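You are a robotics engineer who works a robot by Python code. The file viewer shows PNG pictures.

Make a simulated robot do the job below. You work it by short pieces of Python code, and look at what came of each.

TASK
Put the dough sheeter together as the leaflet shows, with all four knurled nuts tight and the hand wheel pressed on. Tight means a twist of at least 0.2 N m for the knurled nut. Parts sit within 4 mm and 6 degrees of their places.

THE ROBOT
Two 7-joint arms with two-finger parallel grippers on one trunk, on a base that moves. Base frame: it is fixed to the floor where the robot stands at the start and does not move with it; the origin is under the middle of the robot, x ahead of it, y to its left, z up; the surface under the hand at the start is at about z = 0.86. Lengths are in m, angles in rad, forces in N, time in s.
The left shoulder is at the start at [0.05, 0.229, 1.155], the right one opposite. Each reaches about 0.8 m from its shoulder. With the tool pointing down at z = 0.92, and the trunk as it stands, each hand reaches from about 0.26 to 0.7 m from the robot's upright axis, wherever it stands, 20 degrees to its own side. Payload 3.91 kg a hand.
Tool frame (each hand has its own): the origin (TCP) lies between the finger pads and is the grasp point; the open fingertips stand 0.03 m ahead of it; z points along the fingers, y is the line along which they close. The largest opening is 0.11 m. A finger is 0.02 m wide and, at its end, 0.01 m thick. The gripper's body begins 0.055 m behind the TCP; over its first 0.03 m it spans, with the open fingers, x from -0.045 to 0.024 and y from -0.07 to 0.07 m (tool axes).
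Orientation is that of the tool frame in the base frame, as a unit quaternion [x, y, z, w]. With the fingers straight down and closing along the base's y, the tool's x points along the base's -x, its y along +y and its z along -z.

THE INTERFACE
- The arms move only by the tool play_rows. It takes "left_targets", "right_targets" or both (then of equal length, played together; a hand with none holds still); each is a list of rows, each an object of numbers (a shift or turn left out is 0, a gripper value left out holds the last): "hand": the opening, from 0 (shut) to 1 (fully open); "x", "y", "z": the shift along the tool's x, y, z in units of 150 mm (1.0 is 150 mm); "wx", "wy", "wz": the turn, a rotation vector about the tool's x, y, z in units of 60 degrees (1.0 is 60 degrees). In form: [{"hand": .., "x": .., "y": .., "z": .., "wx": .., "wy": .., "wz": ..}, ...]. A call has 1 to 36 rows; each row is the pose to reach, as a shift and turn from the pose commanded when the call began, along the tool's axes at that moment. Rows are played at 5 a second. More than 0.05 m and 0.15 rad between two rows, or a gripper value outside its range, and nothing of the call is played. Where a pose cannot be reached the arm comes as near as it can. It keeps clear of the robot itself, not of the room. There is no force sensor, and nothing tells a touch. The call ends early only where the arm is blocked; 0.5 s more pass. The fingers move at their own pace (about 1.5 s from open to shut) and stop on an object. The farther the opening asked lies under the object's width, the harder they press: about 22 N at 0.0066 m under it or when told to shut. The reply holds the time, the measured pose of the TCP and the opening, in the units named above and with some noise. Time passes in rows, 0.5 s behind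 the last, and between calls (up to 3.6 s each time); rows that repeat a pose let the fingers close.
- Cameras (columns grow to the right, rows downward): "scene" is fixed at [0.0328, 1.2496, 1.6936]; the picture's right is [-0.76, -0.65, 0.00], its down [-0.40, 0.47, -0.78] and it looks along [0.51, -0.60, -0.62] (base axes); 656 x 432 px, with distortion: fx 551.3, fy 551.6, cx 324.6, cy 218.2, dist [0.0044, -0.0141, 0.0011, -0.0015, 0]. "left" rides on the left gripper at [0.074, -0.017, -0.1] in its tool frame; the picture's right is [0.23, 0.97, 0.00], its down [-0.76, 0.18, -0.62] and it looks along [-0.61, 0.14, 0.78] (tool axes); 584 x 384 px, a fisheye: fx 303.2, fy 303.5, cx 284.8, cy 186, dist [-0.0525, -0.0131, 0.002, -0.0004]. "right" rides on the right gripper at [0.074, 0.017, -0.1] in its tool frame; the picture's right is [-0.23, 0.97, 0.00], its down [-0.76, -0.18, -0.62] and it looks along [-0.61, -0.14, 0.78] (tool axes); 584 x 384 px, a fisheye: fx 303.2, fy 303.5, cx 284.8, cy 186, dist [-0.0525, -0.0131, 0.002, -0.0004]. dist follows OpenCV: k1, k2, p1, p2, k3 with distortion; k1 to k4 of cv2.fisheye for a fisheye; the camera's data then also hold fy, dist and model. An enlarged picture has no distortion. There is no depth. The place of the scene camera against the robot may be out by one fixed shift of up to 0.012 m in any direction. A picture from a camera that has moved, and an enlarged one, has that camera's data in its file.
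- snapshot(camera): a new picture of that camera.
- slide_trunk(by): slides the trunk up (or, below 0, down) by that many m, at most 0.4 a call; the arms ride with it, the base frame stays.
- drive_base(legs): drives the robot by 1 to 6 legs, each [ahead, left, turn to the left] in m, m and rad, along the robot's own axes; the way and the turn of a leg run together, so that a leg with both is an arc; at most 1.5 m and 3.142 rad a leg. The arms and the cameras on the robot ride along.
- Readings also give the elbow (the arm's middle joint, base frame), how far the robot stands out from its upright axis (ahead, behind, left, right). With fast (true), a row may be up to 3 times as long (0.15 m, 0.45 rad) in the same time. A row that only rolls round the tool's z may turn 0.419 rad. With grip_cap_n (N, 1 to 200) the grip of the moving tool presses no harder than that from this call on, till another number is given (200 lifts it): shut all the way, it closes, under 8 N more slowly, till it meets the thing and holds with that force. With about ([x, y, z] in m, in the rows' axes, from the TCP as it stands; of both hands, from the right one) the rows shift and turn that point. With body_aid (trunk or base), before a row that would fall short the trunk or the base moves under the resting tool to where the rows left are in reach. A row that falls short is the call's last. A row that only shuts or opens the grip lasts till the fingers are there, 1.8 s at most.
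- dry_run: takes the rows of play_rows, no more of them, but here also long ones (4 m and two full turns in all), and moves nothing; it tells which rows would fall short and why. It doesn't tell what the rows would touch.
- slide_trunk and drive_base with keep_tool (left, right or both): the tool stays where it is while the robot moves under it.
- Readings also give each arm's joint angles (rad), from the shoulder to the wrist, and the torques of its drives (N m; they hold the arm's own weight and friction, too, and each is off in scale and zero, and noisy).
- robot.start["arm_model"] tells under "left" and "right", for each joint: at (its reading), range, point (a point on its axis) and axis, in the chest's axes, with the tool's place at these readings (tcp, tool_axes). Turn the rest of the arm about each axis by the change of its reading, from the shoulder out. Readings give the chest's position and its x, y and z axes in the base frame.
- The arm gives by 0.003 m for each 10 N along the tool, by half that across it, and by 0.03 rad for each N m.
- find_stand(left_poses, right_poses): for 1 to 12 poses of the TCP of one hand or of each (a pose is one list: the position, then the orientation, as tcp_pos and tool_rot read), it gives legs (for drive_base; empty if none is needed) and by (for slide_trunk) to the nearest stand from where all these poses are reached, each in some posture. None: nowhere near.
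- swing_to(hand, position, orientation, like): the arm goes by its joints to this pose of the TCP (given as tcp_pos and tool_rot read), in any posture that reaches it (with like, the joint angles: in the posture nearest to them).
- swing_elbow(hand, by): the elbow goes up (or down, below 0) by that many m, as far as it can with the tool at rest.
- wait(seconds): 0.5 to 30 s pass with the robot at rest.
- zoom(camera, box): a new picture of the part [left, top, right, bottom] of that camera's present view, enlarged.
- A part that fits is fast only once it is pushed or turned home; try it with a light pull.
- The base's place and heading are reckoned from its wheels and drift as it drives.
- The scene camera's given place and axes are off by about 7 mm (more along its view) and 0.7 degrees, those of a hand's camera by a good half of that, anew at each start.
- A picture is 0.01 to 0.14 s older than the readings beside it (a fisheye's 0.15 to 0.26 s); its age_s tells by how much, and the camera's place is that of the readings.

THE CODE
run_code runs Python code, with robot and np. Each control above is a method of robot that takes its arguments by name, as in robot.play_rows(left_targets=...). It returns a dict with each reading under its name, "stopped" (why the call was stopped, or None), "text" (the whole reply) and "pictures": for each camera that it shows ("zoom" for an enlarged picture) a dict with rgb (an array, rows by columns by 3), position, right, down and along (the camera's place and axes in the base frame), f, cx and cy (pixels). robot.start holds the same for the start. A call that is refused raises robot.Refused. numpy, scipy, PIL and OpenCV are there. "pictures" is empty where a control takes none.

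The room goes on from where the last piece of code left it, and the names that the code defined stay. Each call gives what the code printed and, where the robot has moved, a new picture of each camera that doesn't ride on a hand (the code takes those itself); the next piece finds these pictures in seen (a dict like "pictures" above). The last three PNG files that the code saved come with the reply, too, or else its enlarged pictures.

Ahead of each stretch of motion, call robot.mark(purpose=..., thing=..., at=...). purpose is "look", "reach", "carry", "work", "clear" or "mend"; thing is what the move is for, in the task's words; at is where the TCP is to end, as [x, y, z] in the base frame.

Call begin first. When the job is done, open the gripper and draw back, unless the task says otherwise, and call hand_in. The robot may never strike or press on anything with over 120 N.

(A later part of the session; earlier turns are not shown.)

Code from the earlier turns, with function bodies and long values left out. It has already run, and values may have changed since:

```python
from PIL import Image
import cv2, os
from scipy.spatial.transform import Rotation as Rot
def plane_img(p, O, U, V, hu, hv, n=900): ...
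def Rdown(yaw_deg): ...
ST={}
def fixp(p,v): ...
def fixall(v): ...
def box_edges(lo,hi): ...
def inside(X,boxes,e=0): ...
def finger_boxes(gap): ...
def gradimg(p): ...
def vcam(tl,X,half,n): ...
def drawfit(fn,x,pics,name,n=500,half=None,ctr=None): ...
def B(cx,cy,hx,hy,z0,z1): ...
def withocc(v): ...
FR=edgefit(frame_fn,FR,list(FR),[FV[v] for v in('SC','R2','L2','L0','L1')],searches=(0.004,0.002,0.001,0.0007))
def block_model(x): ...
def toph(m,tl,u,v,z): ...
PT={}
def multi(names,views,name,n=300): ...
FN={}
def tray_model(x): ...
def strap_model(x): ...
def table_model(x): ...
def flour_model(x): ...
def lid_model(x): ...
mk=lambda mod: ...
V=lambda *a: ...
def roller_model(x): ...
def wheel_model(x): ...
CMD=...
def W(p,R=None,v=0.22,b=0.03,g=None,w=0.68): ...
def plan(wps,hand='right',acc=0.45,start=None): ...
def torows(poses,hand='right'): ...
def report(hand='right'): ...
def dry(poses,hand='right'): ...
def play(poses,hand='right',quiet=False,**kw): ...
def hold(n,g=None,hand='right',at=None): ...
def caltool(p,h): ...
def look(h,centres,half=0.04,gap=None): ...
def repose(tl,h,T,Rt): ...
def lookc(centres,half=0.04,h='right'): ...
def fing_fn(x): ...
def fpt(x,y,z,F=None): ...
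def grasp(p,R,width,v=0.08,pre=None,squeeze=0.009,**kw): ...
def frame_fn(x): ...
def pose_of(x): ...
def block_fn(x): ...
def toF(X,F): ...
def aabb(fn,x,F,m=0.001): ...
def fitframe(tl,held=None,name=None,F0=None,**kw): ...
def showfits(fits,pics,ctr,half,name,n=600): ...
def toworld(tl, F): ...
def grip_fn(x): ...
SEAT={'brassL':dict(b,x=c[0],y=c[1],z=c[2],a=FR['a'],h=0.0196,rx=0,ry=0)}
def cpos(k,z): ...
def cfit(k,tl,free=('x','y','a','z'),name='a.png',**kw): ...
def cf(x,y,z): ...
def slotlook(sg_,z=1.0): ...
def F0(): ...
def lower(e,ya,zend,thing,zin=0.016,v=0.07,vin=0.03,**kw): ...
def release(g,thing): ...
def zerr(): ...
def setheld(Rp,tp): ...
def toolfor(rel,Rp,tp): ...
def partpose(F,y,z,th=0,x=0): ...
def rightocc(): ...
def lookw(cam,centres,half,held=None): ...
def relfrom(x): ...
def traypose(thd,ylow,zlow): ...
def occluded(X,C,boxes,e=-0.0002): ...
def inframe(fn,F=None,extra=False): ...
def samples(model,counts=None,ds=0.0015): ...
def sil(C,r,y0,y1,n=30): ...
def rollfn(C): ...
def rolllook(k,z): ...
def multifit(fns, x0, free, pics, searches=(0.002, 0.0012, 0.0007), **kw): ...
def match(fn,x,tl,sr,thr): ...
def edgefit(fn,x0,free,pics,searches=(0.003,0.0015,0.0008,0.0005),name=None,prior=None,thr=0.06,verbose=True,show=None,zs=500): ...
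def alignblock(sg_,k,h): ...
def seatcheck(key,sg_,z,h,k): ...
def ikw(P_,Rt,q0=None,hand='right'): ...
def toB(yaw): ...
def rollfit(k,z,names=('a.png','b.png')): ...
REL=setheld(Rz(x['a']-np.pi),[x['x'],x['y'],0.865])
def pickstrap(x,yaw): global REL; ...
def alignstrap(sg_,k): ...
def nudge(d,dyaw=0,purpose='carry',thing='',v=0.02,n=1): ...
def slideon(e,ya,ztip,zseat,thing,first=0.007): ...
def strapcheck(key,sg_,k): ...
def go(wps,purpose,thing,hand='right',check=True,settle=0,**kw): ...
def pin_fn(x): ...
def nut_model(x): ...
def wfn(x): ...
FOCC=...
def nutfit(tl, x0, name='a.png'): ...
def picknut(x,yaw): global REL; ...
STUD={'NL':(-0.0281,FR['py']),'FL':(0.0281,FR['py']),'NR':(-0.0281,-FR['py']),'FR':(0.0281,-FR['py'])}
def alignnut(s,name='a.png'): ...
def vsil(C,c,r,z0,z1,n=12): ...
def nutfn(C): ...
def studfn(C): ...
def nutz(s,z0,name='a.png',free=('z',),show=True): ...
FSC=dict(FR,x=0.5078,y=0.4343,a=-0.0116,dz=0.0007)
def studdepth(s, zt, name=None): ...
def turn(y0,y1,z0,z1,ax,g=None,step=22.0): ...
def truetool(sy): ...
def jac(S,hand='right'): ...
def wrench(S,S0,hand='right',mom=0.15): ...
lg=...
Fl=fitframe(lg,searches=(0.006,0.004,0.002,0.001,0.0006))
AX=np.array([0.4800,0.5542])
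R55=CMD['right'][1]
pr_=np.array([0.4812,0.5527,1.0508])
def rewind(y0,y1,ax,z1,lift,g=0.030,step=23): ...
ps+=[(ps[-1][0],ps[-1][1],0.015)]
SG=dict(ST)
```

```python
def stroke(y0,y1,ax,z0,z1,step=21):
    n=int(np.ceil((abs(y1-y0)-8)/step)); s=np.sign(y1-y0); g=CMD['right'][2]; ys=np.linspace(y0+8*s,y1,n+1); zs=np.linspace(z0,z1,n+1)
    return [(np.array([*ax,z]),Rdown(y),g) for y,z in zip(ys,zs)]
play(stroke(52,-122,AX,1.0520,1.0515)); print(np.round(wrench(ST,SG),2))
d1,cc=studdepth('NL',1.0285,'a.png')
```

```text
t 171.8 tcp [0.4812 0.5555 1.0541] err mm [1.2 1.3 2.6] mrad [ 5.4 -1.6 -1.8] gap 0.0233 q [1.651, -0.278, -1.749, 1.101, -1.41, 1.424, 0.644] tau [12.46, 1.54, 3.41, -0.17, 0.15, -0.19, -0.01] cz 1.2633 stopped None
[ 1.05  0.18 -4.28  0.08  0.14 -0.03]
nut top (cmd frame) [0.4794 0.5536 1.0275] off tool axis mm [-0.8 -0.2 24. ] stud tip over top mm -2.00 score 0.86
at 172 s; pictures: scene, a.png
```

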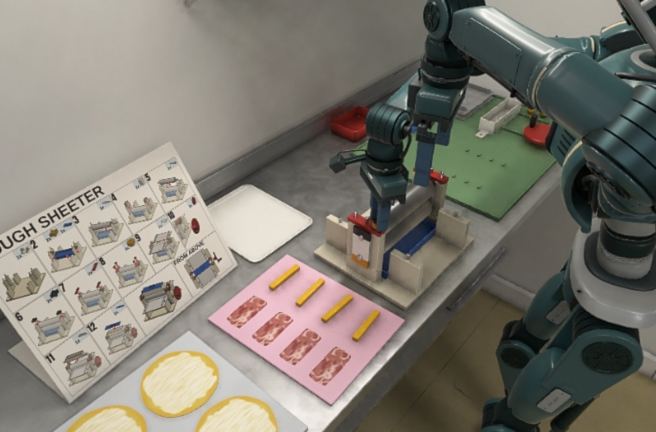

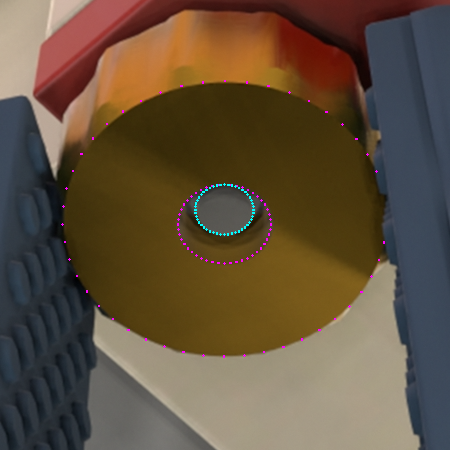

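```python
play(stroke(-122,-232,AX,1.0515,1.0513)); print(np.round(wrench(ST,SG),2))
d1,cc=studdepth('NL',1.0275,'a.png'); nutz('NL',1.013,'b.png')
```

```text
t 173.6 tcp [0.4799 0.5557 1.052 ] err mm [-0.1  1.5  0.7] mrad [ 0.9 -2.7 -8.1] gap 0.0228 q [1.71, -0.29, -1.829, 1.107, -1.316, 1.367, 2.562] tau [12.21, 1.44, 3.96, -0.03, 0.64, 0.24, -0.09] cz 1.2633 stopped None
[-0.51 -2.31 -2.25  0.09  0.29  0.04]
nut top (cmd frame) [0.4795 0.5553 1.0276] off tool axis mm [-1.2 -0.3 23.7] stud tip over top mm -1.50 score 1.45
{'z': 1.0123} n 104 med mm 0.10
at 174 s; pictures: scene, a.png, b.png
```

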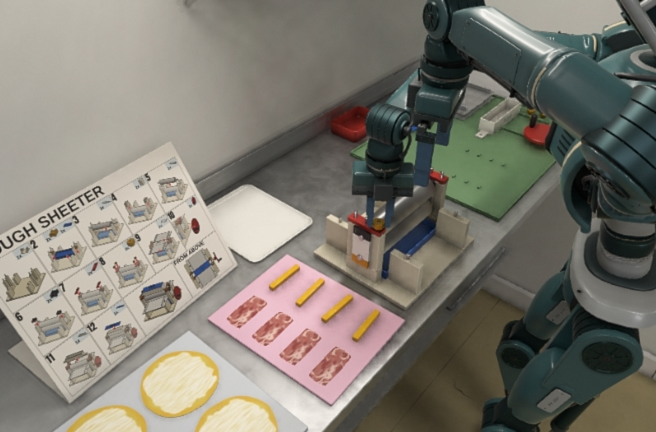

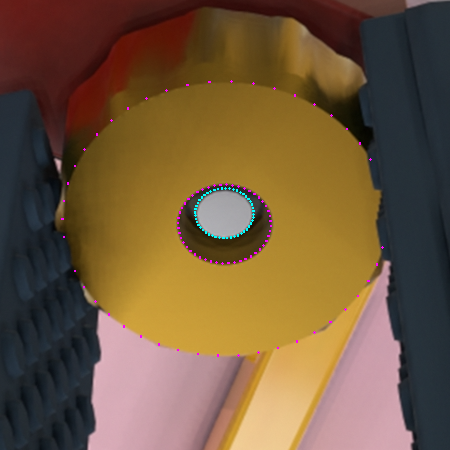

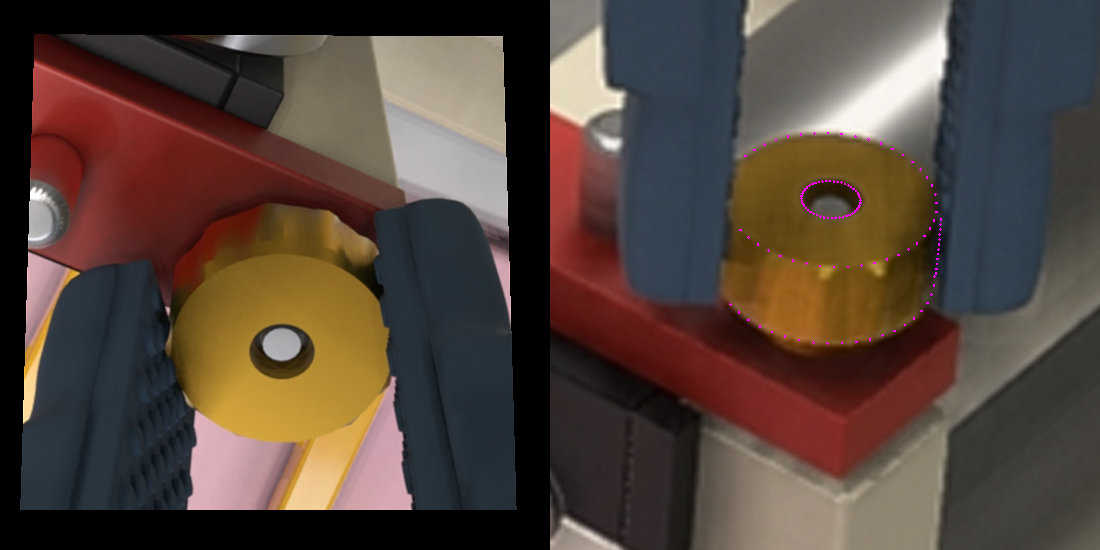

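```python
def torows(poses,hand='right'):
    p0,R0_,_=CMD[hand]; rows=[]; wp=np.zeros(3)
    for p,R,g in poses:
        d=R0_.T@(p-p0)/0.15; w=Rot.from_matrix(R0_.T@R).as_rotvec(); n=np.linalg.norm(w)
        if n>1e-9:
            alt=w*(1-2*np.pi/n)
            if np.linalg.norm(alt-wp)<np.linalg.norm(w-wp): w=alt
        wp=w; w=w/(np.pi/3)
        rows.append(dict(hand=float(np.clip(g/0.11,0,1)),x=d[0],y=d[1],z=d[2],wx=w[0],wy=w[1],wz=w[2]))
    return [{k:float(v) for k,v in r.items()} for r in rows]
def cycle(yfrom,ax,ntop,depth,ya=54,yb=-234,push=0.001,pitch=0.00105,over=True):
    # open, wind back, grip, turn; ntop: the nut's top in commanded z
    p0,R0_,_=CMD['right']; zg=ntop-depth+0.030; lift=max(0.0,1.0572-max(zg,p0[2])) if over else 0
    ps=[(p0,R0_,0.030)]+rewind(yfrom,ya,ax,zg,lift); ps+=[(ps[-1][0],ps[-1][1],0.015)]
    st=stroke(ya,yb,ax,zg-push,zg-push-pitch*abs(ya-yb)/360,step=22); ps+=[(p,R,0.015) for p,R,g in st]
    return ps
NT=1.0282
ps=cycle(-232,AX,NT,0.005); print(len(ps),dry(ps)['text'])
robot.mark(purpose='work',thing='knurled nut',at=[float(k) for k in ps[-1][0]])
play(ps); print(np.round(wrench(ST,SG),2))
d1,cc=studdepth('NL',CMD['right'][0][2]-0.0245,'a.png')
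```

```text
30 every row is in reach
t 180.9 tcp [0.4799 0.5558 1.0517] err mm [-0.1  1.6  0.3] mrad [-3.6 -2.7 -4.5] gap 0.0237 q [1.703, -0.293, -1.82, 1.098, -1.326, 1.379, 2.594] tau [12.95, 1.11, 3.69, -0.8, 0.3, -0.1, -0.04] cz 1.263 stopped None
[ 0.86 -0.09 -2.56  0.04  0.22 -0.01]
nut top (cmd frame) [0.4795 0.5551 1.0271] off tool axis mm [-1.  -0.2 24.2] stud tip over top mm -0.70 score 1.40
at 181 s; pictures: scene, a.png
```

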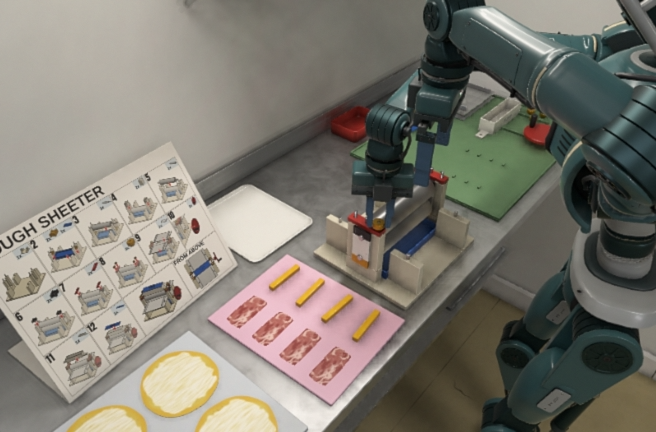

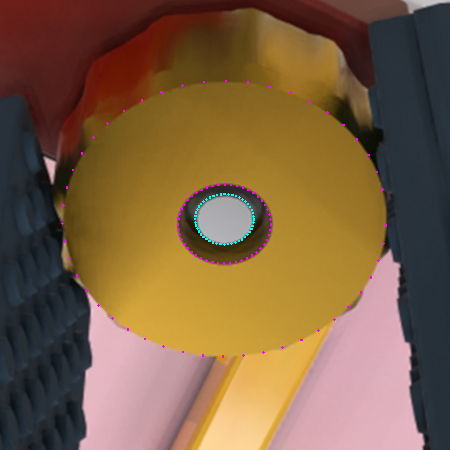

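```python
def runcycle(s,ax,d,yfrom=-234,depth=0.0045,name='a.png',**kw):
    ps=cycle(yfrom,ax,1.0271-d,depth,pitch=0.001,**kw)
    robot.mark(purpose='work',thing='knurled nut',at=[float(k) for k in ps[-1][0]])
    play(ps); print('wrench',np.round(wrench(ST,SG),2))
    return studdepth(s,CMD['right'][0][2]-0.030+depth+0.001,name)[0]
for i in range(2):
    d2=runcycle('NL',AX,d1,name='ab'[i]+'.png'); adv=d2-d1; d1=d2
    if adv<0.0005 or abs(ST['right_joint torques'][6]+0.06)>0.13: break
nutz('NL',1.0265-d1-0.0153,'c.png')
```

```text
t 188.1 tcp [0.4797 0.5561 1.0519] err mm [-0.3  1.9  0.4] mrad [ 4.5 -0.  -0. ] gap 0.0237 q [1.677, -0.283, -1.785, 1.103, -1.368, 1.398, 2.597] tau [12.85, 1.18, 3.57, -0.42, 0.23, 0.03, -0.01] cz 1.263 stopped None
wrench [ 0.71 -0.7  -2.88  0.03  0.13 -0.03]
nut top (cmd frame) [0.4798 0.5549 1.0264] off tool axis mm [-0.7 -0.2 25.1] stud tip over top mm 0.10 score 1.46
t 195.6 tcp [0.4803 0.5544 1.0509] err mm [0.3 0.2 0.2] mrad [-0.  -4.5 -6.3] gap 0.0223 q [1.658, -0.283, -1.777, 1.1, -1.393, 1.405, 2.604] tau [12.06, 0.92, 3.75, -0.67, 0.32, 0.05, -0.06] cz 1.2659 stopped None
wrench [ 0.47 -0.68 -3.59  0.01  0.18  0.01]
nut top (cmd frame) [0.4796 0.5551 1.0257] off tool axis mm [-1.  -0.2 25. ] stud tip over top mm 0.90 score 1.32
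{'z': 1.0097} n 106 med mm 0.12
at 196 s; pictures: scene, a.png, b.png, c.png
```

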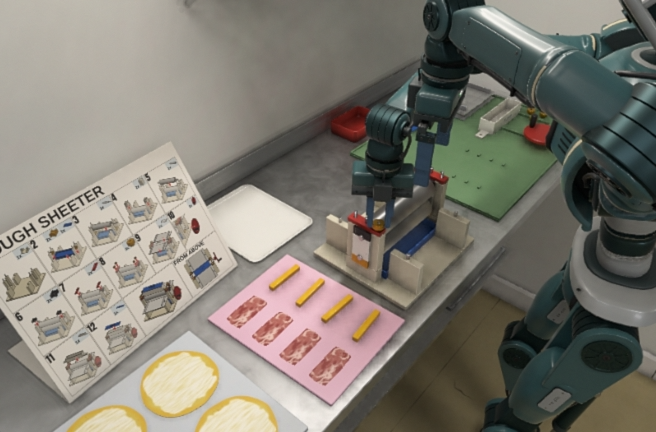

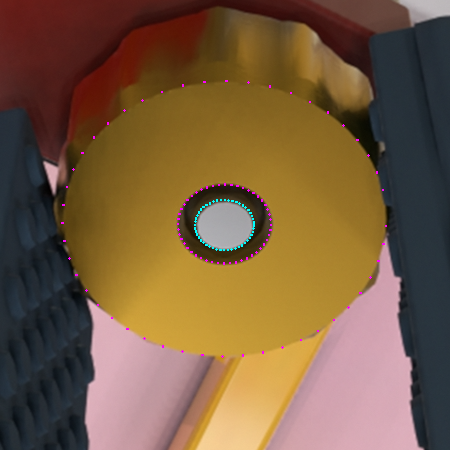

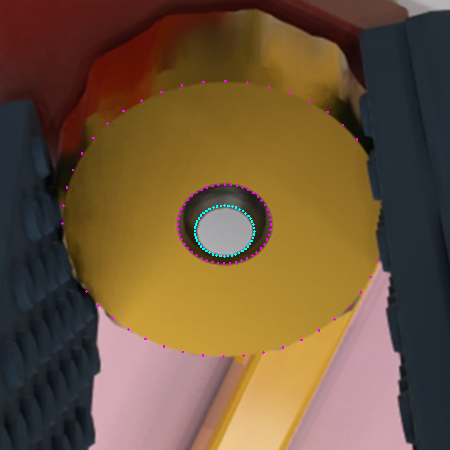

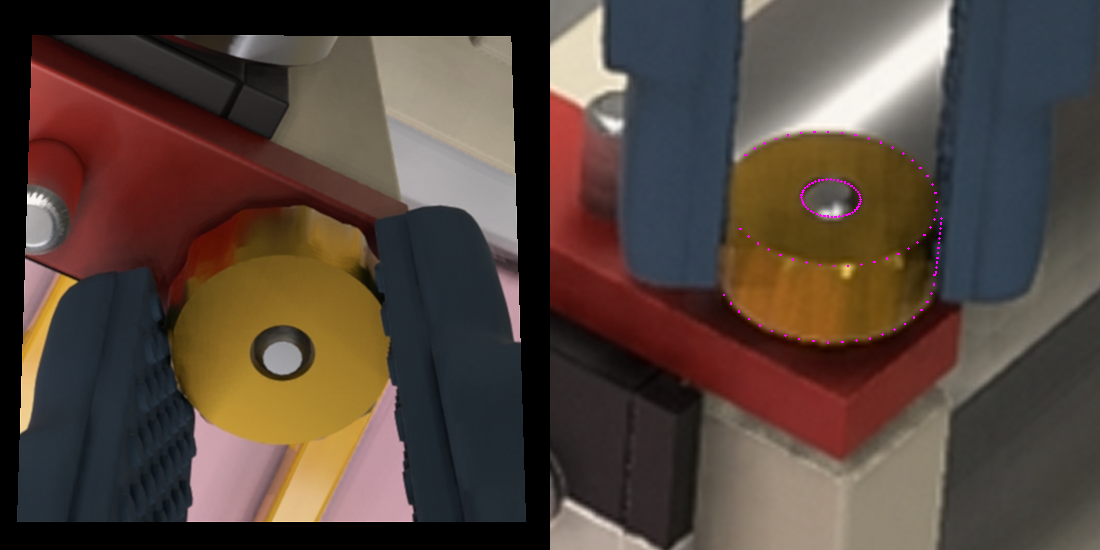

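```python
def tq(): return ST['right_joint torques'][6]
def tighten(s,ax,d,yfrom,stops=(-50,-130,-234),depth=0.0052,name='a.png'):
    ps=cycle(yfrom,ax,1.0271-d,depth,pitch=0.001,yb=stops[0])
    robot.mark(purpose='work',thing='knurled nut',at=[float(k) for k in ps[-1][0]])
    play(ps); y=stops[0]
    for y2 in stops[1:]:
        if abs(tq()+0.06)>0.2: break
        z=CMD['right'][0][2]; play(stroke(y,y2,ax,z,z-0.001*abs(y-y2)/360)); y=y2
    print('yaw',y,'J7 torque',tq())
    return studdepth(s,CMD['right'][0][2]-0.030+depth+0.001,name)[0],y
d1,yw=tighten('NL',AX,d1,-234)
```

```text
t 201.3 tcp [0.4793 0.5562 1.0514] err mm [-0.7  2.   1.7] mrad [ 2.8 -3.5  3.5] gap 0.024 q [1.588, -0.274, -1.686, 1.1, -1.504, 1.47, -0.606] tau [12.6, 1.58, 3.64, -0.09, 0.22, 0.25, -0.08] cz 1.2659 stopped None
t 202.7 tcp [0.4806 0.5554 1.0498] err mm [0.6 1.2 0.3] mrad [ 5.3 -1.9  1. ] gap 0.0223 q [1.604, -0.272, -1.709, 1.101, -1.478, 1.449, 0.791] tau [12.54, 1.17, 4.1, 0.75, 0.67, 0.47, -0.01] cz 1.2659 stopped None
t 204.7 tcp [0.4811 0.5551 1.0502] err mm [1.1 0.9 1. ] mrad [-0.9 -1.8 -0. ] gap 0.0223 q [1.637, -0.281, -1.756, 1.096, -1.419, 1.421, 2.599] tau [12.74, 0.25, 4.21, -0.13, 0.31, -0.25, 0.03] cz 1.2659 stopped None
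yaw -234 J7 torque 0.03
nut top (cmd frame) [0.4791 0.5558 1.0247] off tool axis mm [-1.8 -0.2 24.5] stud tip over top mm 1.70 score 1.36
at 205 s; pictures: scene, a.png
```

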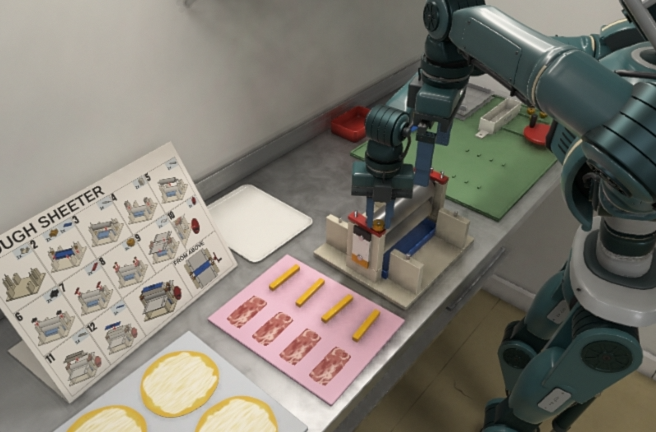

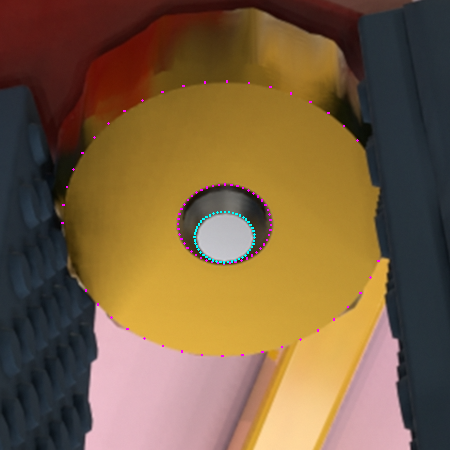

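```python
d1,yw=tighten('NL',AX,d1,-234,depth=0.0055)
nutz('NL',1.0265-d1-0.0153,'b.png')
```

```text
t 211.0 tcp [0.48   0.5557 1.0509] err mm [0.  1.5 2.3] mrad [4.5 0.1 1.7] gap 0.0229 q [1.581, -0.272, -1.681, 1.1, -1.513, 1.471, -0.607] tau [12.8, 1.7, 3.77, 0.0, 0.18, 0.05, 0.21] cz 1.2659 stopped None
yaw -50 J7 torque 0.21
nut top (cmd frame) [0.4807 0.5531 1.0247] off tool axis mm [-1.3 -0.1 23.9] stud tip over top mm 2.10 score 1.38
{'z': 1.0089} n 106 med mm 0.13
at 211 s; pictures: scene, a.png, b.png
```

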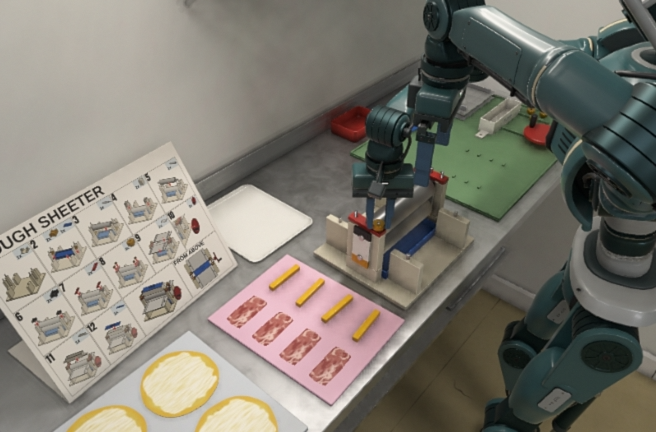

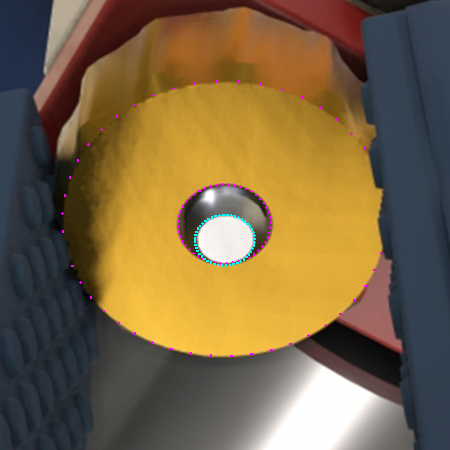

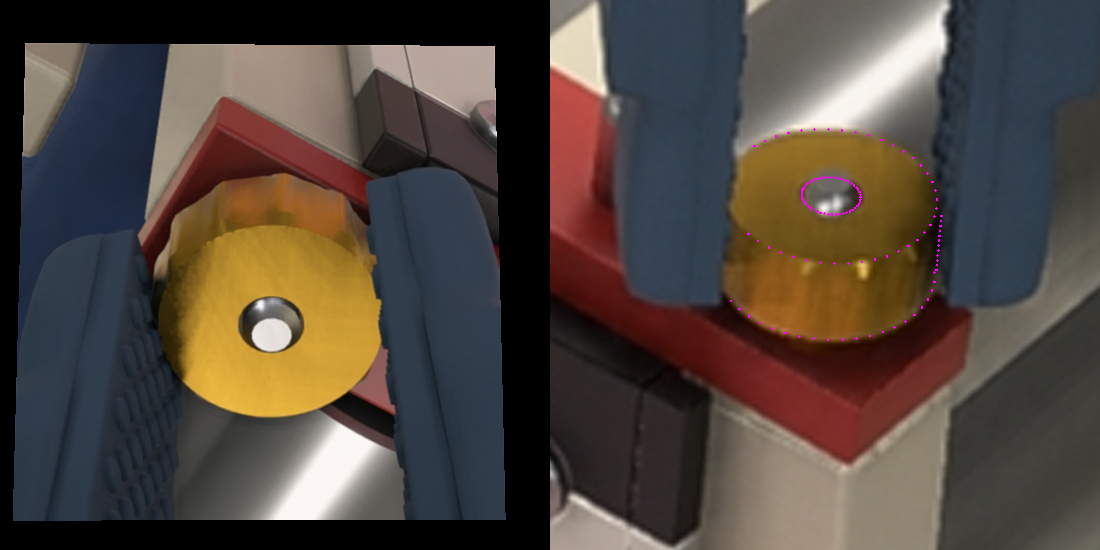

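```python
def twist(y,dy,n=2):
    p0,R0_,g=CMD['right']; play([(p0,Rdown(y+dy*(i+1)/n),g) for i in range(n)]); return y+dy
def nutang(name=None):
    # phase of the 12 knurl ridges against the tool, from the top rim's outline
    p0=CMD['right'][0]; d,cc=studdepth('NL',p0[2]-0.0235); tl=lookc([cc],0.016); Rt=CMD['right'][1]
    a,s=plane_img(tl[0],cc,Rt[:,1],-Rt[:,0],0.016,0.016,400); return a
a0=nutang(); yw=twist(yw,-8); a1=nutang()
Image.fromarray(np.hstack([a0,a1])).resize((1200,600)).save('a.png')
```

```text
nut top (cmd frame) [0.4807 0.5531 1.0247] off tool axis mm [-1.3 -0.1 23.9] stud tip over top mm 2.10 score 1.37
t 211.7 tcp [0.48   0.5555 1.0505] err mm [0.  1.3 1.9] mrad [ 0.8 -2.7  4.5] gap 0.0238 q [1.581, -0.272, -1.684, 1.101, -1.511, 1.47, -0.469] tau [13.98, 1.37, 4.73, 0.13, 0.27, -0.01, 0.16] cz 1.2659 stopped None
nut top (cmd frame) [0.4804 0.5534 1.0251] off tool axis mm [-0.9 -0.  23.5] stud tip over top mm 2.10 score 1.41
at 212 s; pictures: scene, a.png
```

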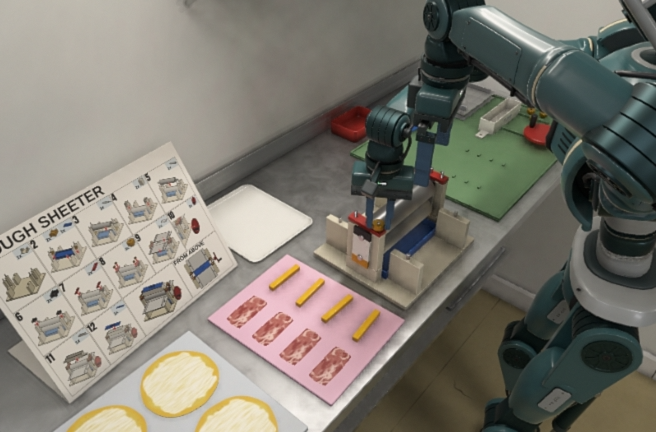

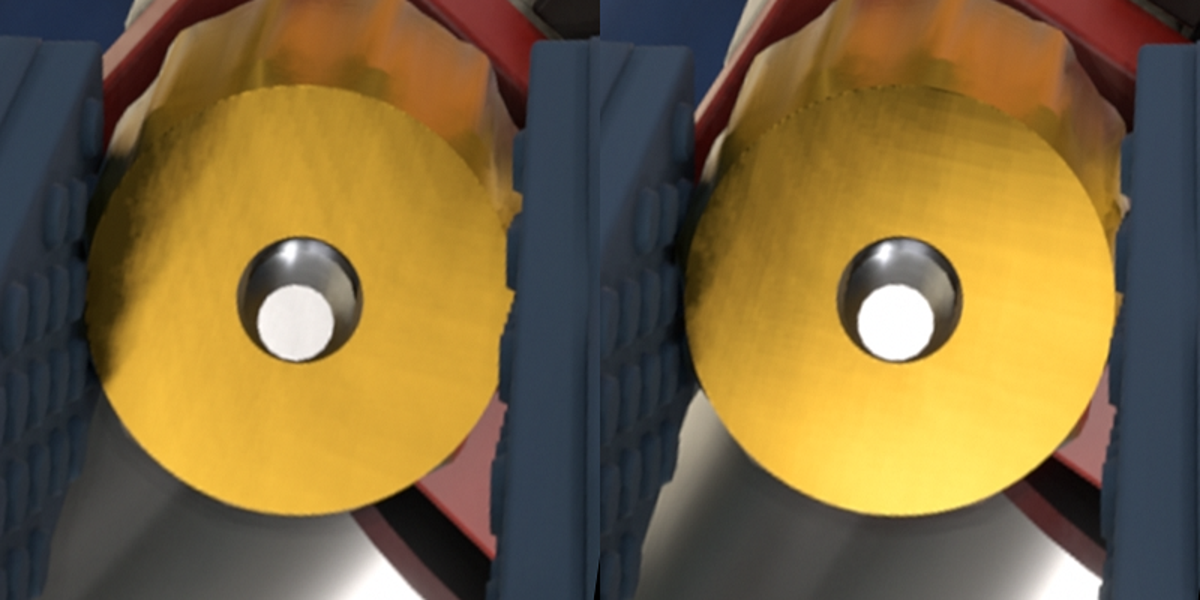

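```python
def nutimg():
    p0=CMD['right'][0]; zt=1.0248; c=np.array([p0[0],p0[1],zt]); tl=lookc([c],0.018)
    def top(x): return dict(boxes=[],circles=[((0,0,0),0.0115,2),((0,0,0),0.0033,2)]),np.eye(3),np.array([x['x'],x['y'],x['z']])
    xt=edgefit(top,dict(x=c[0],y=c[1],z=zt),['x','y','z'],[tl],searches=(0.002,0.0015,0.0008,0.0004),thr=0.02,prior=dict(z=0.002),verbose=False)
    cc=np.array([xt['x'],xt['y'],xt['z']-0.0103]); a,s=plane_img(tl[0],cc,[0,-1,0],[-1,0,0],0.016,0.016,400); return a
n0=nutimg()
p0,R0_,_=CMD['right']
ps=[(p0,R0_,0.028)]+rewind(yw,-10,AX,1.0435,0,g=0.028)[:-1]; ps+=[(np.array([*AX,1.046]),Rdown(-10),0.028),(np.array([*AX,1.0432]),Rdown(-10),0.028),(np.array([*AX,1.0432]),Rdown(-10),0.0)]
robot.mark(purpose='work',thing='knurled nut',at=[float(k) for k in ps[-1][0]])
play(ps); n1=nutimg()
yw=twist(-10,-14,2); n2=nutimg()
yw=twist(yw,-14,2); n3=nutimg()
Image.fromarray(np.hstack([n0,n1,n2,n3])).save('a.png')
```

```text
t 214.0 tcp [0.4807 0.5548 1.0431] err mm [ 0.7  0.6 -0.1] mrad [ 5.8 -2.5  0.3] gap 0.0234 q [1.564, -0.271, -1.681, 1.101, -1.529, 1.466, -1.304] tau [13.7, 0.77, 4.83, 0.21, 0.26, -0.08, -0.06] cz 1.2659 stopped None
t 214.8 tcp [0.4805 0.5549 1.0431] err mm [ 0.5  0.7 -0.1] mrad [ 3.9 -0.8  1.7] gap 0.0238 q [1.566, -0.272, -1.684, 1.1, -1.525, 1.464, -1.061] tau [14.01, 0.34, 4.76, -0.22, 0.27, -0.04, 0.09] cz 1.2659 stopped None
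t 215.5 tcp [0.4806 0.5549 1.0433] err mm [0.6 0.7 0.1] mrad [0.  0.  1.4] gap 0.0234 q [1.569, -0.272, -1.688, 1.098, -1.522, 1.464, -0.817] tau [14.21, 0.6, 4.87, 0.28, 0.21, -0.14, -0.05] cz 1.2659 stopped None
at 215 s; pictures: scene, a.png
```

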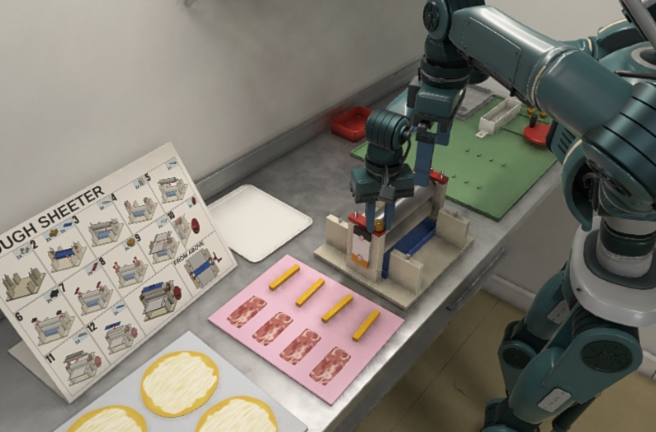

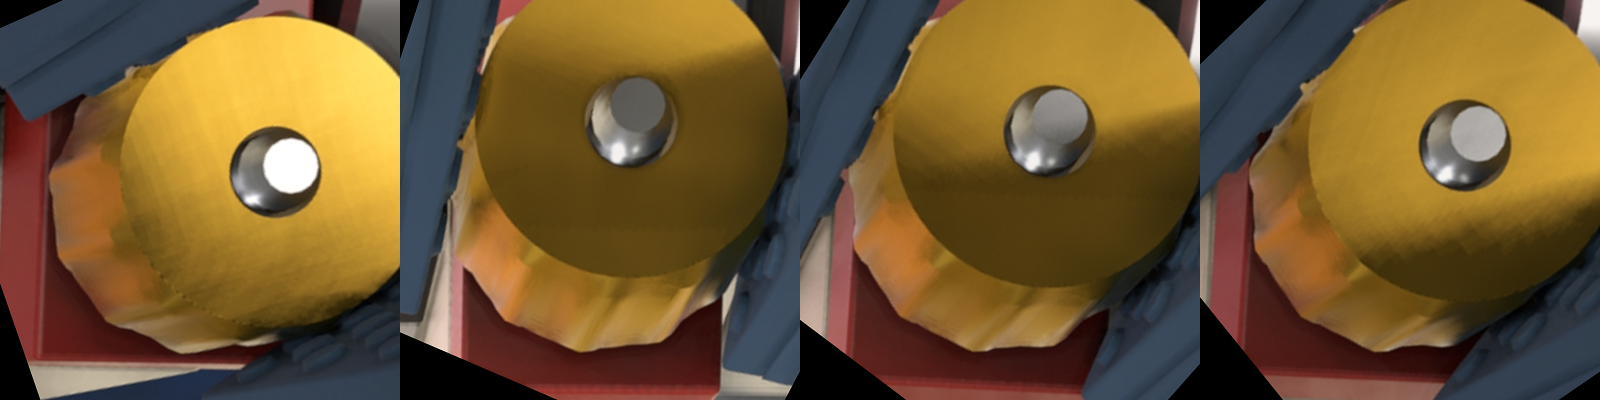

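```python
def nutocc(s): sx,sy=STUD[s]; return [B(sx,sy,.0125,.0125,1.009,1.025)]
FOCC+=nutocc('NL')
def tonut(k,off=(-0.0008,0.0042)):
    p0=CMD['right'][0]; c=np.array([PT[k]['x']+off[0],PT[k]['y']+off[1],0.928])
    wps=[W([p0[0],p0[1],1.095],v=0.15,b=0.022)]
    if p0[1]>0.45: wps+=[W([0.52,0.27,1.10],Rdown(-60),b=0.08)]
    wps+=[W([0.525,-0.05,1.06],Rdown(-85),b=0.1),W(c+[0,0.012,0.075],Rdown(-90),b=0.035),W(c,v=0.1)]
    go(wps,'reach','knurled nut',settle=1)
    tl=lookc([c-[0,0,0.053]],0.045); return nutfit(tl,dict(PT[k],x=c[0],y=c[1]),None),tl
release(0.031,'knurled nut')
x,tl=tonut('n1')
showfits([(FN['nut'],x)],[tl],[x['x'],x['y'],0.873],0.04,'a.png',650)
```

```text
t 216.0 tcp [0.4807 0.5549 1.0433] err mm [0.7 0.7 0.1] mrad [0.  0.  1.4] gap 0.0312 q [1.569, -0.274, -1.686, 1.098, -1.522, 1.464, -0.817] tau [13.65, 0.34, 4.92, 0.15, 0.19, -0.15, -0.13] cz 1.2659 stopped None
t 221.8 tcp [ 0.5151 -0.3264  0.9272] err mm [ 0.1  1.  -0.8] mrad [-2.8  2.8  2.8] gap 0.0312 q [1.677, 1.852, -2.135, 1.306, -1.477, 1.119, -1.836] tau [1.3, -0.82, 5.04, -0.06, 0.18, -0.07, -0.08] cz 1.2658 stopped None
hole [ 0.5139 -0.3271  0.8803] 0.0033893981295594925 0.9409682026852134 shift mm [-1.1  0.4  0. ]
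at 222 s; pictures: scene, a.png
```

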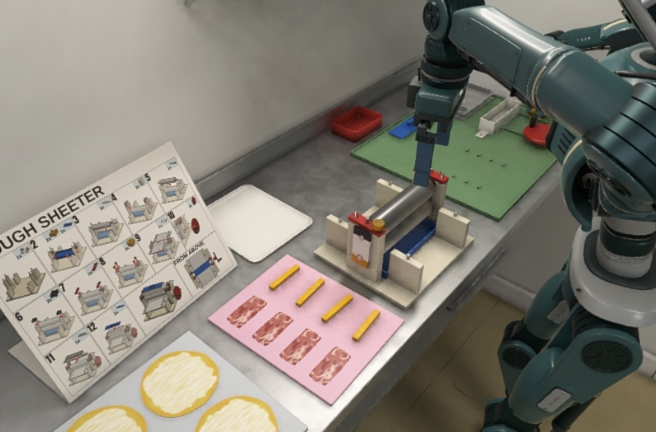

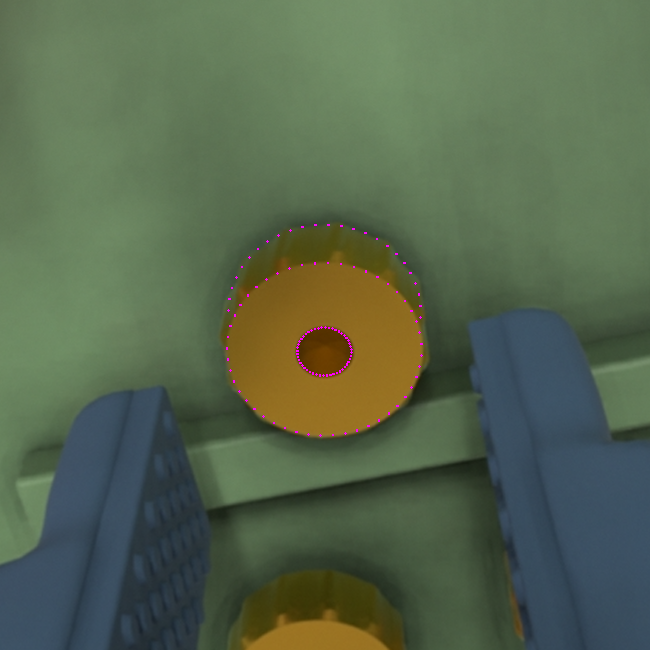

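```python
ECC=np.array([-0.0011,-0.0003,0])
def picknut(x,yaw):
    global REL
    Ra=Rdown(yaw); gp=np.array([x['x'],x['y'],x['z']+0.0398])-Ra@ECC
    grasp(gp,Ra,0.024,pre=[W(gp+[0,0,0.011],Ra,v=0.06,b=0.003)],v=0.05)
    assert 0.021<ST['right_finger_gap']<0.027
    REL=setheld(np.eye(3),[x['x'],x['y'],x['z']]); return gp
D0=AX-fpt(*STUD['NL'],0)[:2]; print('axis offset',D0)
def carrynut(gp,s,Y0=62):
    c=fpt(*STUD[s],0)+[*D0,0]
    wps=[W(gp+[0,0.003,0.09],v=0.15,b=0.04),W([0.52,-0.08,1.06],Rdown(-45),b=0.1)]
    if STUD[s][1]>0: wps+=[W([0.52,0.26,1.10],Rdown(15),b=0.08)]
    else: wps+=[W([0.515,0.2,1.10],Rdown(30),b=0.05)]
    go(wps+[W(c+[0,0,1.097],Rdown(Y0),b=0.016),W(c+[0,0,1.0705],v=0.05)],'carry','knurled nut',settle=1)
def alignnut2(s):
    e,F,hb,tw,sg,lg,hw=alignnut(s,'t.png'); os.remove('t.png')
    vs=[tw,sg] if STUD[s][1]>0 else [tw,lg]+([sg] if s=='NR' else [])
    h2=edgefit([nutfn(v[0]['position']) for v in vs],hw,['x','y','z'],vs,searches=(0.002,0.0015,0.001,0.0005),thr=0.03)
    e2=toF([h2['x'],h2['y'],h2['z']],FR)-[*STUD[s],0]; print('joint',e2)
    c=fpt(*STUD[s],0); st=dict(x=c[0],y=c[1],z=0,a=0)
    showfits([[(nutfn(v[0]['position']),h2),(studfn(v[0]['position']),st)] for v in vs],vs,fpt(*STUD[s],1.028),0.027,'a.png',560)
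    return e2
gp=picknut(x,-90); carrynut(gp,'FL'); e=alignnut2('FL')
```

```text
axis offset [-0.0015  0.0016]
t 223.3 tcp [ 0.515  -0.3251  0.9056] err mm [0.8 0.9 0.8] mrad [-2.8  2.8  2.8] gap 0.0237 q [1.669, 1.81, -2.227, 1.278, -1.421, 1.028, -1.845] tau [1.72, -1.18, 4.42, -0.7, 0.19, -0.1, -0.1] cz 1.2658 stopped None
t 229.2 tcp [0.5361 0.5546 1.0708] err mm [-0.1  1.1  0.3] mrad [ 3.8 -2.4  0.1] gap 0.0237 q [1.599, -0.279, -1.625, 0.901, -1.513, 1.538, -2.752] tau [15.13, 1.34, 4.39, 0.29, 0.14, -0.16, -0.05] cz 1.2603 stopped None
{'x': 0.5372, 'y': 0.5545} n 106 med mm 0.14
in hand (tool axes) mm [-1.37 -0.46 39.8 ]
{'x': 0.5078, 'y': 0.4364, 'a': -0.0124, 'dz': -0.0034, 'rx': -0.0001, 'ry': -0.0005} n 590 med mm 0.14
hand: nut in frame [-0.0001 -0.      1.034 ]
{'x': 0.5079, 'y': 0.4341, 'a': -0.0119, 'dz': 0.0006, 'rx': -0.0002, 'ry': -0.0002} n 940 med mm 0.13
{'x': 0.5097, 'y': 0.4358, 'a': -0.0089, 'dz': -0.0003, 'rx': -0.0023, 'ry': 0.0026} n 863 med mm 0.12
{'x': 0.5371, 'y': 0.5514, 'z': 1.0352} n 124 med mm 0.14
joint [-0.0006 -0.0006  1.0352]
at 229 s; pictures: scene, a.png
```

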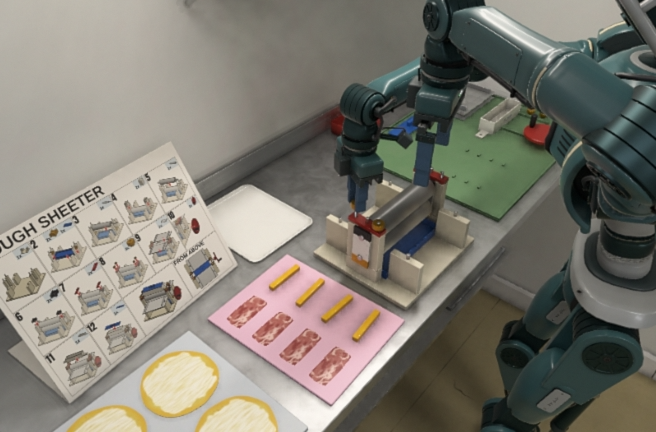

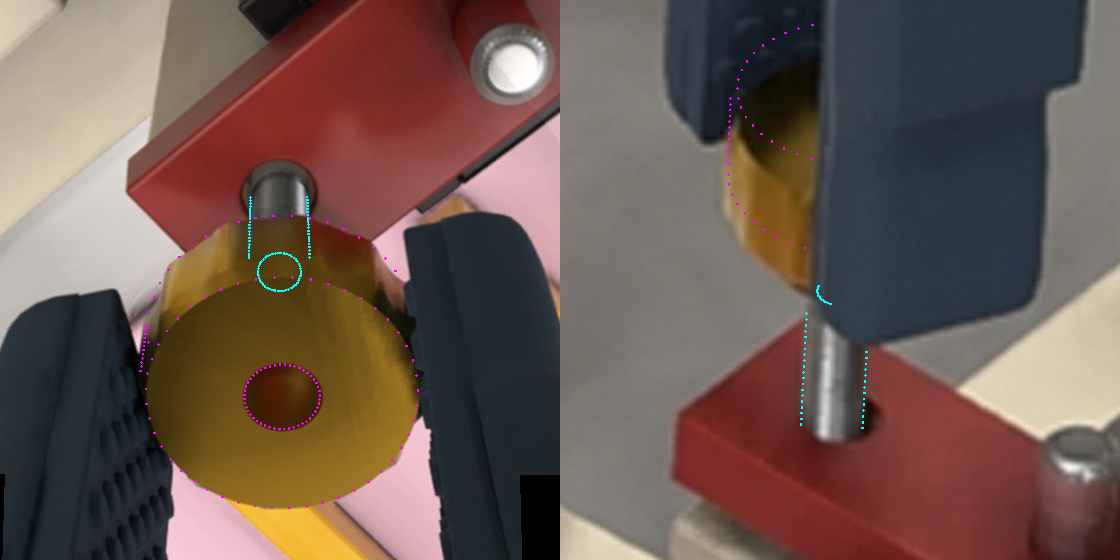

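```python
def startnut(s,e,Y0=62):
    global SG
    p0=CMD['right'][0]; ax=p0[:2]-e[:2]
    go([W([*ax,1.068],v=0.012,b=0.0005),W([*ax,1.061],v=0.015)],'work','knurled nut')
    SG=dict(ST)
    if zerr()>0.0028: print('BLOCKED'); return None
    ps=plan([W([*ax,1.0518],v=0.02)]); ps+=stroke(Y0,-234,ax,1.0515,1.0508,step=22)
    robot.mark(purpose='work',thing='knurled nut',at=[float(k) for k in ps[-1][0]])
    play(ps); print('wrench',np.round(wrench(ST,SG),2)); return ax
AXF=startnut('FL',np.array([-0.0001,-0.0001,0]))
if AXF is not None: d1,cc=studdepth('FL',1.027,'a.png')
```

```text
t 230.3 tcp [0.5369 0.5552 1.0607] err mm [ 0.6  1.6 -0.3] mrad [ 3.8 -2.4  0.1] gap 0.0237 q [1.583, -0.281, -1.635, 0.897, -1.52, 1.524, -2.754] tau [14.64, 0.67, 4.15, 0.27, 0.19, -0.1, -0.07] cz 1.2603 stopped None
t 234.5 tcp [0.5359 0.5551 1.0515] err mm [-0.4  1.5  0.7] mrad [ 4.5 -0.  -0. ] gap 0.0225 q [1.611, -0.286, -1.723, 0.892, -1.438, 1.466, 2.407] tau [13.57, 0.84, 3.42, -0.2, 0.23, -0.05, -0.03] cz 1.2603 stopped None
wrench [ 0.32 -0.28 -2.48  0.01  0.08 -0.04]
nut top (cmd frame) [0.5359 0.5546 1.0277] off tool axis mm [-1.1 -0.2 23.1] stud tip over top mm -1.70 score 1.50
at 234 s; pictures: scene, a.png
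```

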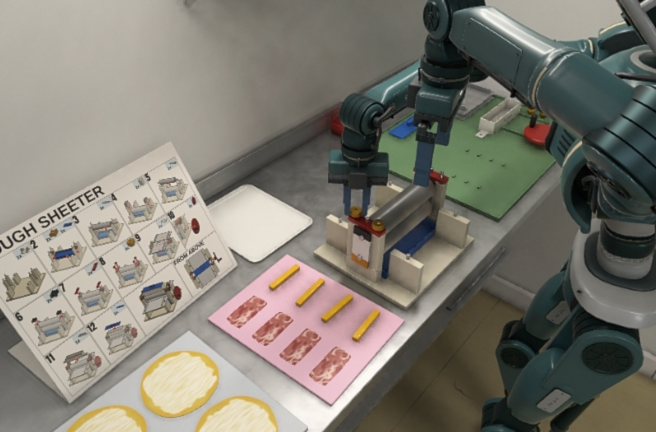

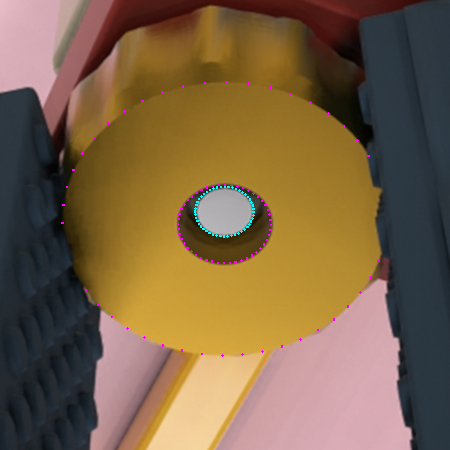

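```python
def rundown(s,ax,d,upto=1.25):
    while d<upto:
        d2=runcycle(s,ax,d,name='a.png'); adv=d2-d; d=d2
        if not 0.0005<adv<0.0011: print('odd advance',adv); break
    return d
d1=rundown('FL',AXF,d1,0.00115)
```

```text
t 241.8 tcp [0.5367 0.5548 1.0526] err mm [0.4 1.2 0.1] mrad [-3.6 -2.7 -6.3] gap 0.0238 q [1.613, -0.29, -1.719, 0.888, -1.44, 1.473, 2.412] tau [13.8, 0.61, 3.29, -0.25, 0.21, -0.1, -0.02] cz 1.2603 stopped None
wrench [ 0.35  0.05 -2.41 -0.01  0.06 -0.05]
nut top (cmd frame) [0.536  0.5543 1.0275] off tool axis mm [-0.8 -0.1 25. ] stud tip over top mm -1.00 score 1.39
t 249.1 tcp [0.5367 0.5557 1.0527] err mm [0.4 2.1 0.9] mrad [-1.8 -3.6 -6.3] gap 0.0232 q [1.611, -0.288, -1.717, 0.892, -1.443, 1.471, 2.414] tau [13.89, 0.67, 3.23, -0.22, 0.19, -0.11, -0.02] cz 1.2603 stopped None
wrench [ 0.43  0.08 -2.39 -0.01  0.05 -0.05]
nut top (cmd frame) [0.5359 0.5545 1.0266] off tool axis mm [-1.  -0.2 25.2] stud tip over top mm -0.20 score 1.43
t 256.5 tcp [0.5363 0.5554 1.0509] err mm [ 0.   1.8 -0.1] mrad [2.7 0.9 4.4] gap 0.0226 q [1.606, -0.286, -1.714, 0.89, -1.447, 1.47, 2.403] tau [15.22, 1.21, 3.96, -0.62, 0.23, -0.07, 0.06] cz 1.2603 stopped None
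wrench [ 0.66 -0.32  0.85  0.02  0.12 -0.13]
nut top (cmd frame) [0.536  0.5542 1.0263] off tool axis mm [-0.7 -0.1 24.7] stud tip over top mm 0.60 score 1.35
t 263.8 tcp [0.5375 0.5547 1.0508] err mm [1.2 1.1 0.6] mrad [2.7 0.9 8.9] gap 0.0225 q [1.602, -0.286, -1.712, 0.89, -1.45, 1.471, 2.398] tau [15.1, 1.18, 4.13, -0.69, 0.26, 0.01, 0.1] cz 1.2603 stopped None
wrench [ 0.44 -0.65  1.06  0.01  0.12 -0.17]
nut top (cmd frame) [0.536  0.5543 1.0256] off tool axis mm [-0.7 -0.1 24.6] stud tip over top mm 1.40 score 1.30
at 264 s; pictures: scene, a.png
```

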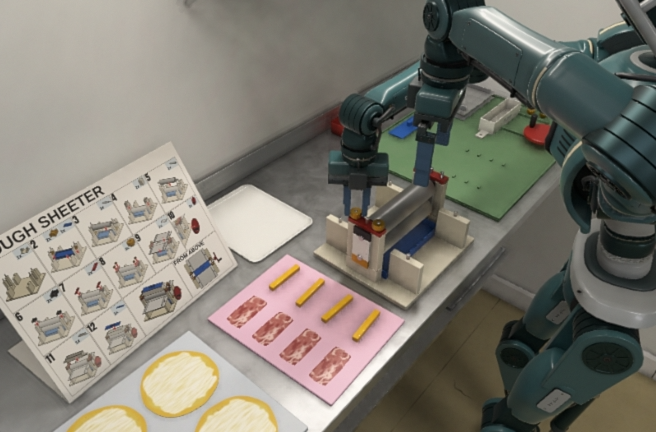

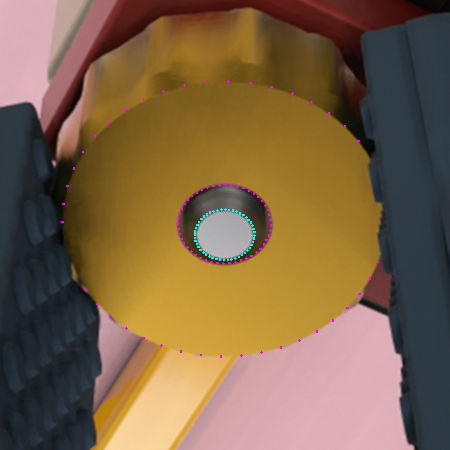

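```python
def creep(y,degs):
    p0,R0_,g=CMD['right']; return [(p0,Rdown(y-k),g) for k in np.cumsum(degs)]
ps=cycle(-234,AXF,1.0271-d1,0.005,pitch=0.0006,push=0.0005,yb=-212); p_,R_,g_=ps[-1]
ps+=[(p_,Rdown(-212-k),g_) for k in np.cumsum([6,2,1,1,1])]
robot.mark(purpose='work',thing='knurled nut',at=[float(k) for k in p_]); print(len(ps))
play(ps); n0=nutimg(); d1,cc=studdepth('FL',1.0248)
play(creep(-223,[1.5,1.5,1,1,1])); n1=nutimg()
play(creep(-229,[1.5,1.5,1,1,1])); n2=nutimg()
Image.fromarray(np.hstack([n0,n1,n2])).save('a.png')
```

```text
34
t 271.6 tcp [0.536  0.5549 1.0495] err mm [-0.3  1.3 -0.3] mrad [ 4.5  0.4 12.1] gap 0.0226 q [1.597, -0.286, -1.707, 0.894, -1.459, 1.471, 2.204] tau [15.0, 1.2, 3.97, -0.39, 0.24, -0.08, 0.21] cz 1.2603 stopped None
nut top (cmd frame) [0.5359 0.5544 1.0255] off tool axis mm [-0.8 -0.3 24.3] stud tip over top mm 1.50 score 1.20
t 272.9 tcp [0.5364 0.5545 1.0495] err mm [ 0.1  0.9 -0.3] mrad [-0.8 -1.8 12.1] gap 0.0234 q [1.599, -0.286, -1.71, 0.894, -1.459, 1.471, 2.311] tau [15.13, 0.57, 3.9, -0.75, 0.24, -0.03, 0.2] cz 1.2603 stopped None
t 274.1 tcp [0.5364 0.5545 1.0495] err mm [ 0.1  0.9 -0.3] mrad [-0.1 -4.5  4. ] gap 0.0242 q [1.6, -0.286, -1.714, 0.894, -1.456, 1.471, 2.421] tau [15.16, 0.79, 4.05, -0.46, 0.25, -0.08, 0.16] cz 1.2603 stopped None
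at 274 s; pictures: scene, a.png
```

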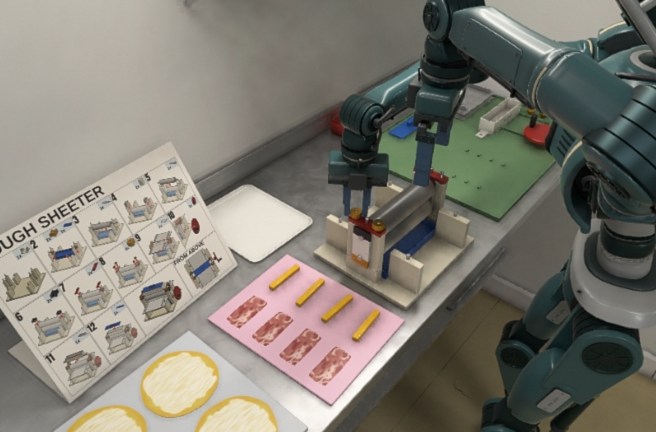

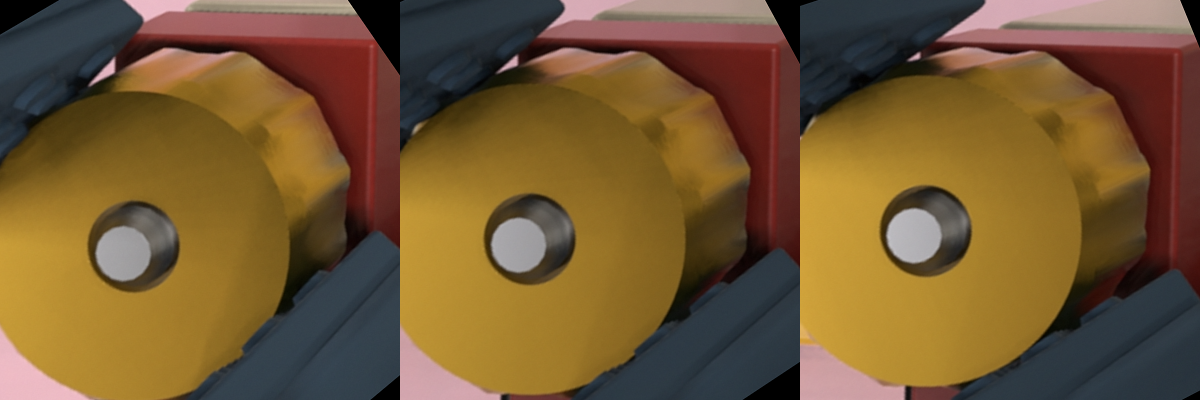

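```python
sg=look('scene',[fpt(0,FR['py'],1.01)],0.09)
for t_ in sg: t_['occ']=rightocc()
sg=toworld(sg,FSC)
def strapn(x):
    m=strap_model(x); m['circles']=[]; m['occ']=m['occ']+[B(s*0.0281,0,.012,.012,.013,.024) for s in(1,-1)]; return (m,*pose_of(x))
xs=edgefit(strapn,dict(SEAT['strapL'],rx=0,ry=0),['x','y','z','a','ry'],[sg],searches=(0.001,0.0006),prior=dict(x=.0005,y=.0005,a=.01),thr=0.03)
fits=[(strapn,xs)]
for s,z in(('NL',1.009),('FL',1.0096)):
    c=fpt(*STUD[s],z); xn=edgefit(nutfn(sg[0]['position']),dict(PT['n4'],x=c[0],y=c[1],z=z),['z'],[sg],searches=(0.001,0.0005),thr=0.03)
showfits([[]],[sg],fpt(0,FR['py'],1.008),0.05,'a.png',1000)
tl=lookc([fpt(*STUD['FL'],1.008)],0.03); showfits([[]],[tl],fpt(*STUD['FL'],1.008),0.03,'b.png',600)
```

```text
{'x': 0.509, 'y': 0.5521, 'z': 1.0003, 'a': -0.0165, 'ry': -0.0001} n 110 med mm 0.11
{'z': 1.0089} n 126 med mm 0.15
{'z': 1.0093} n 121 med mm 0.09
at 274 s; pictures: a.png, b.png
```

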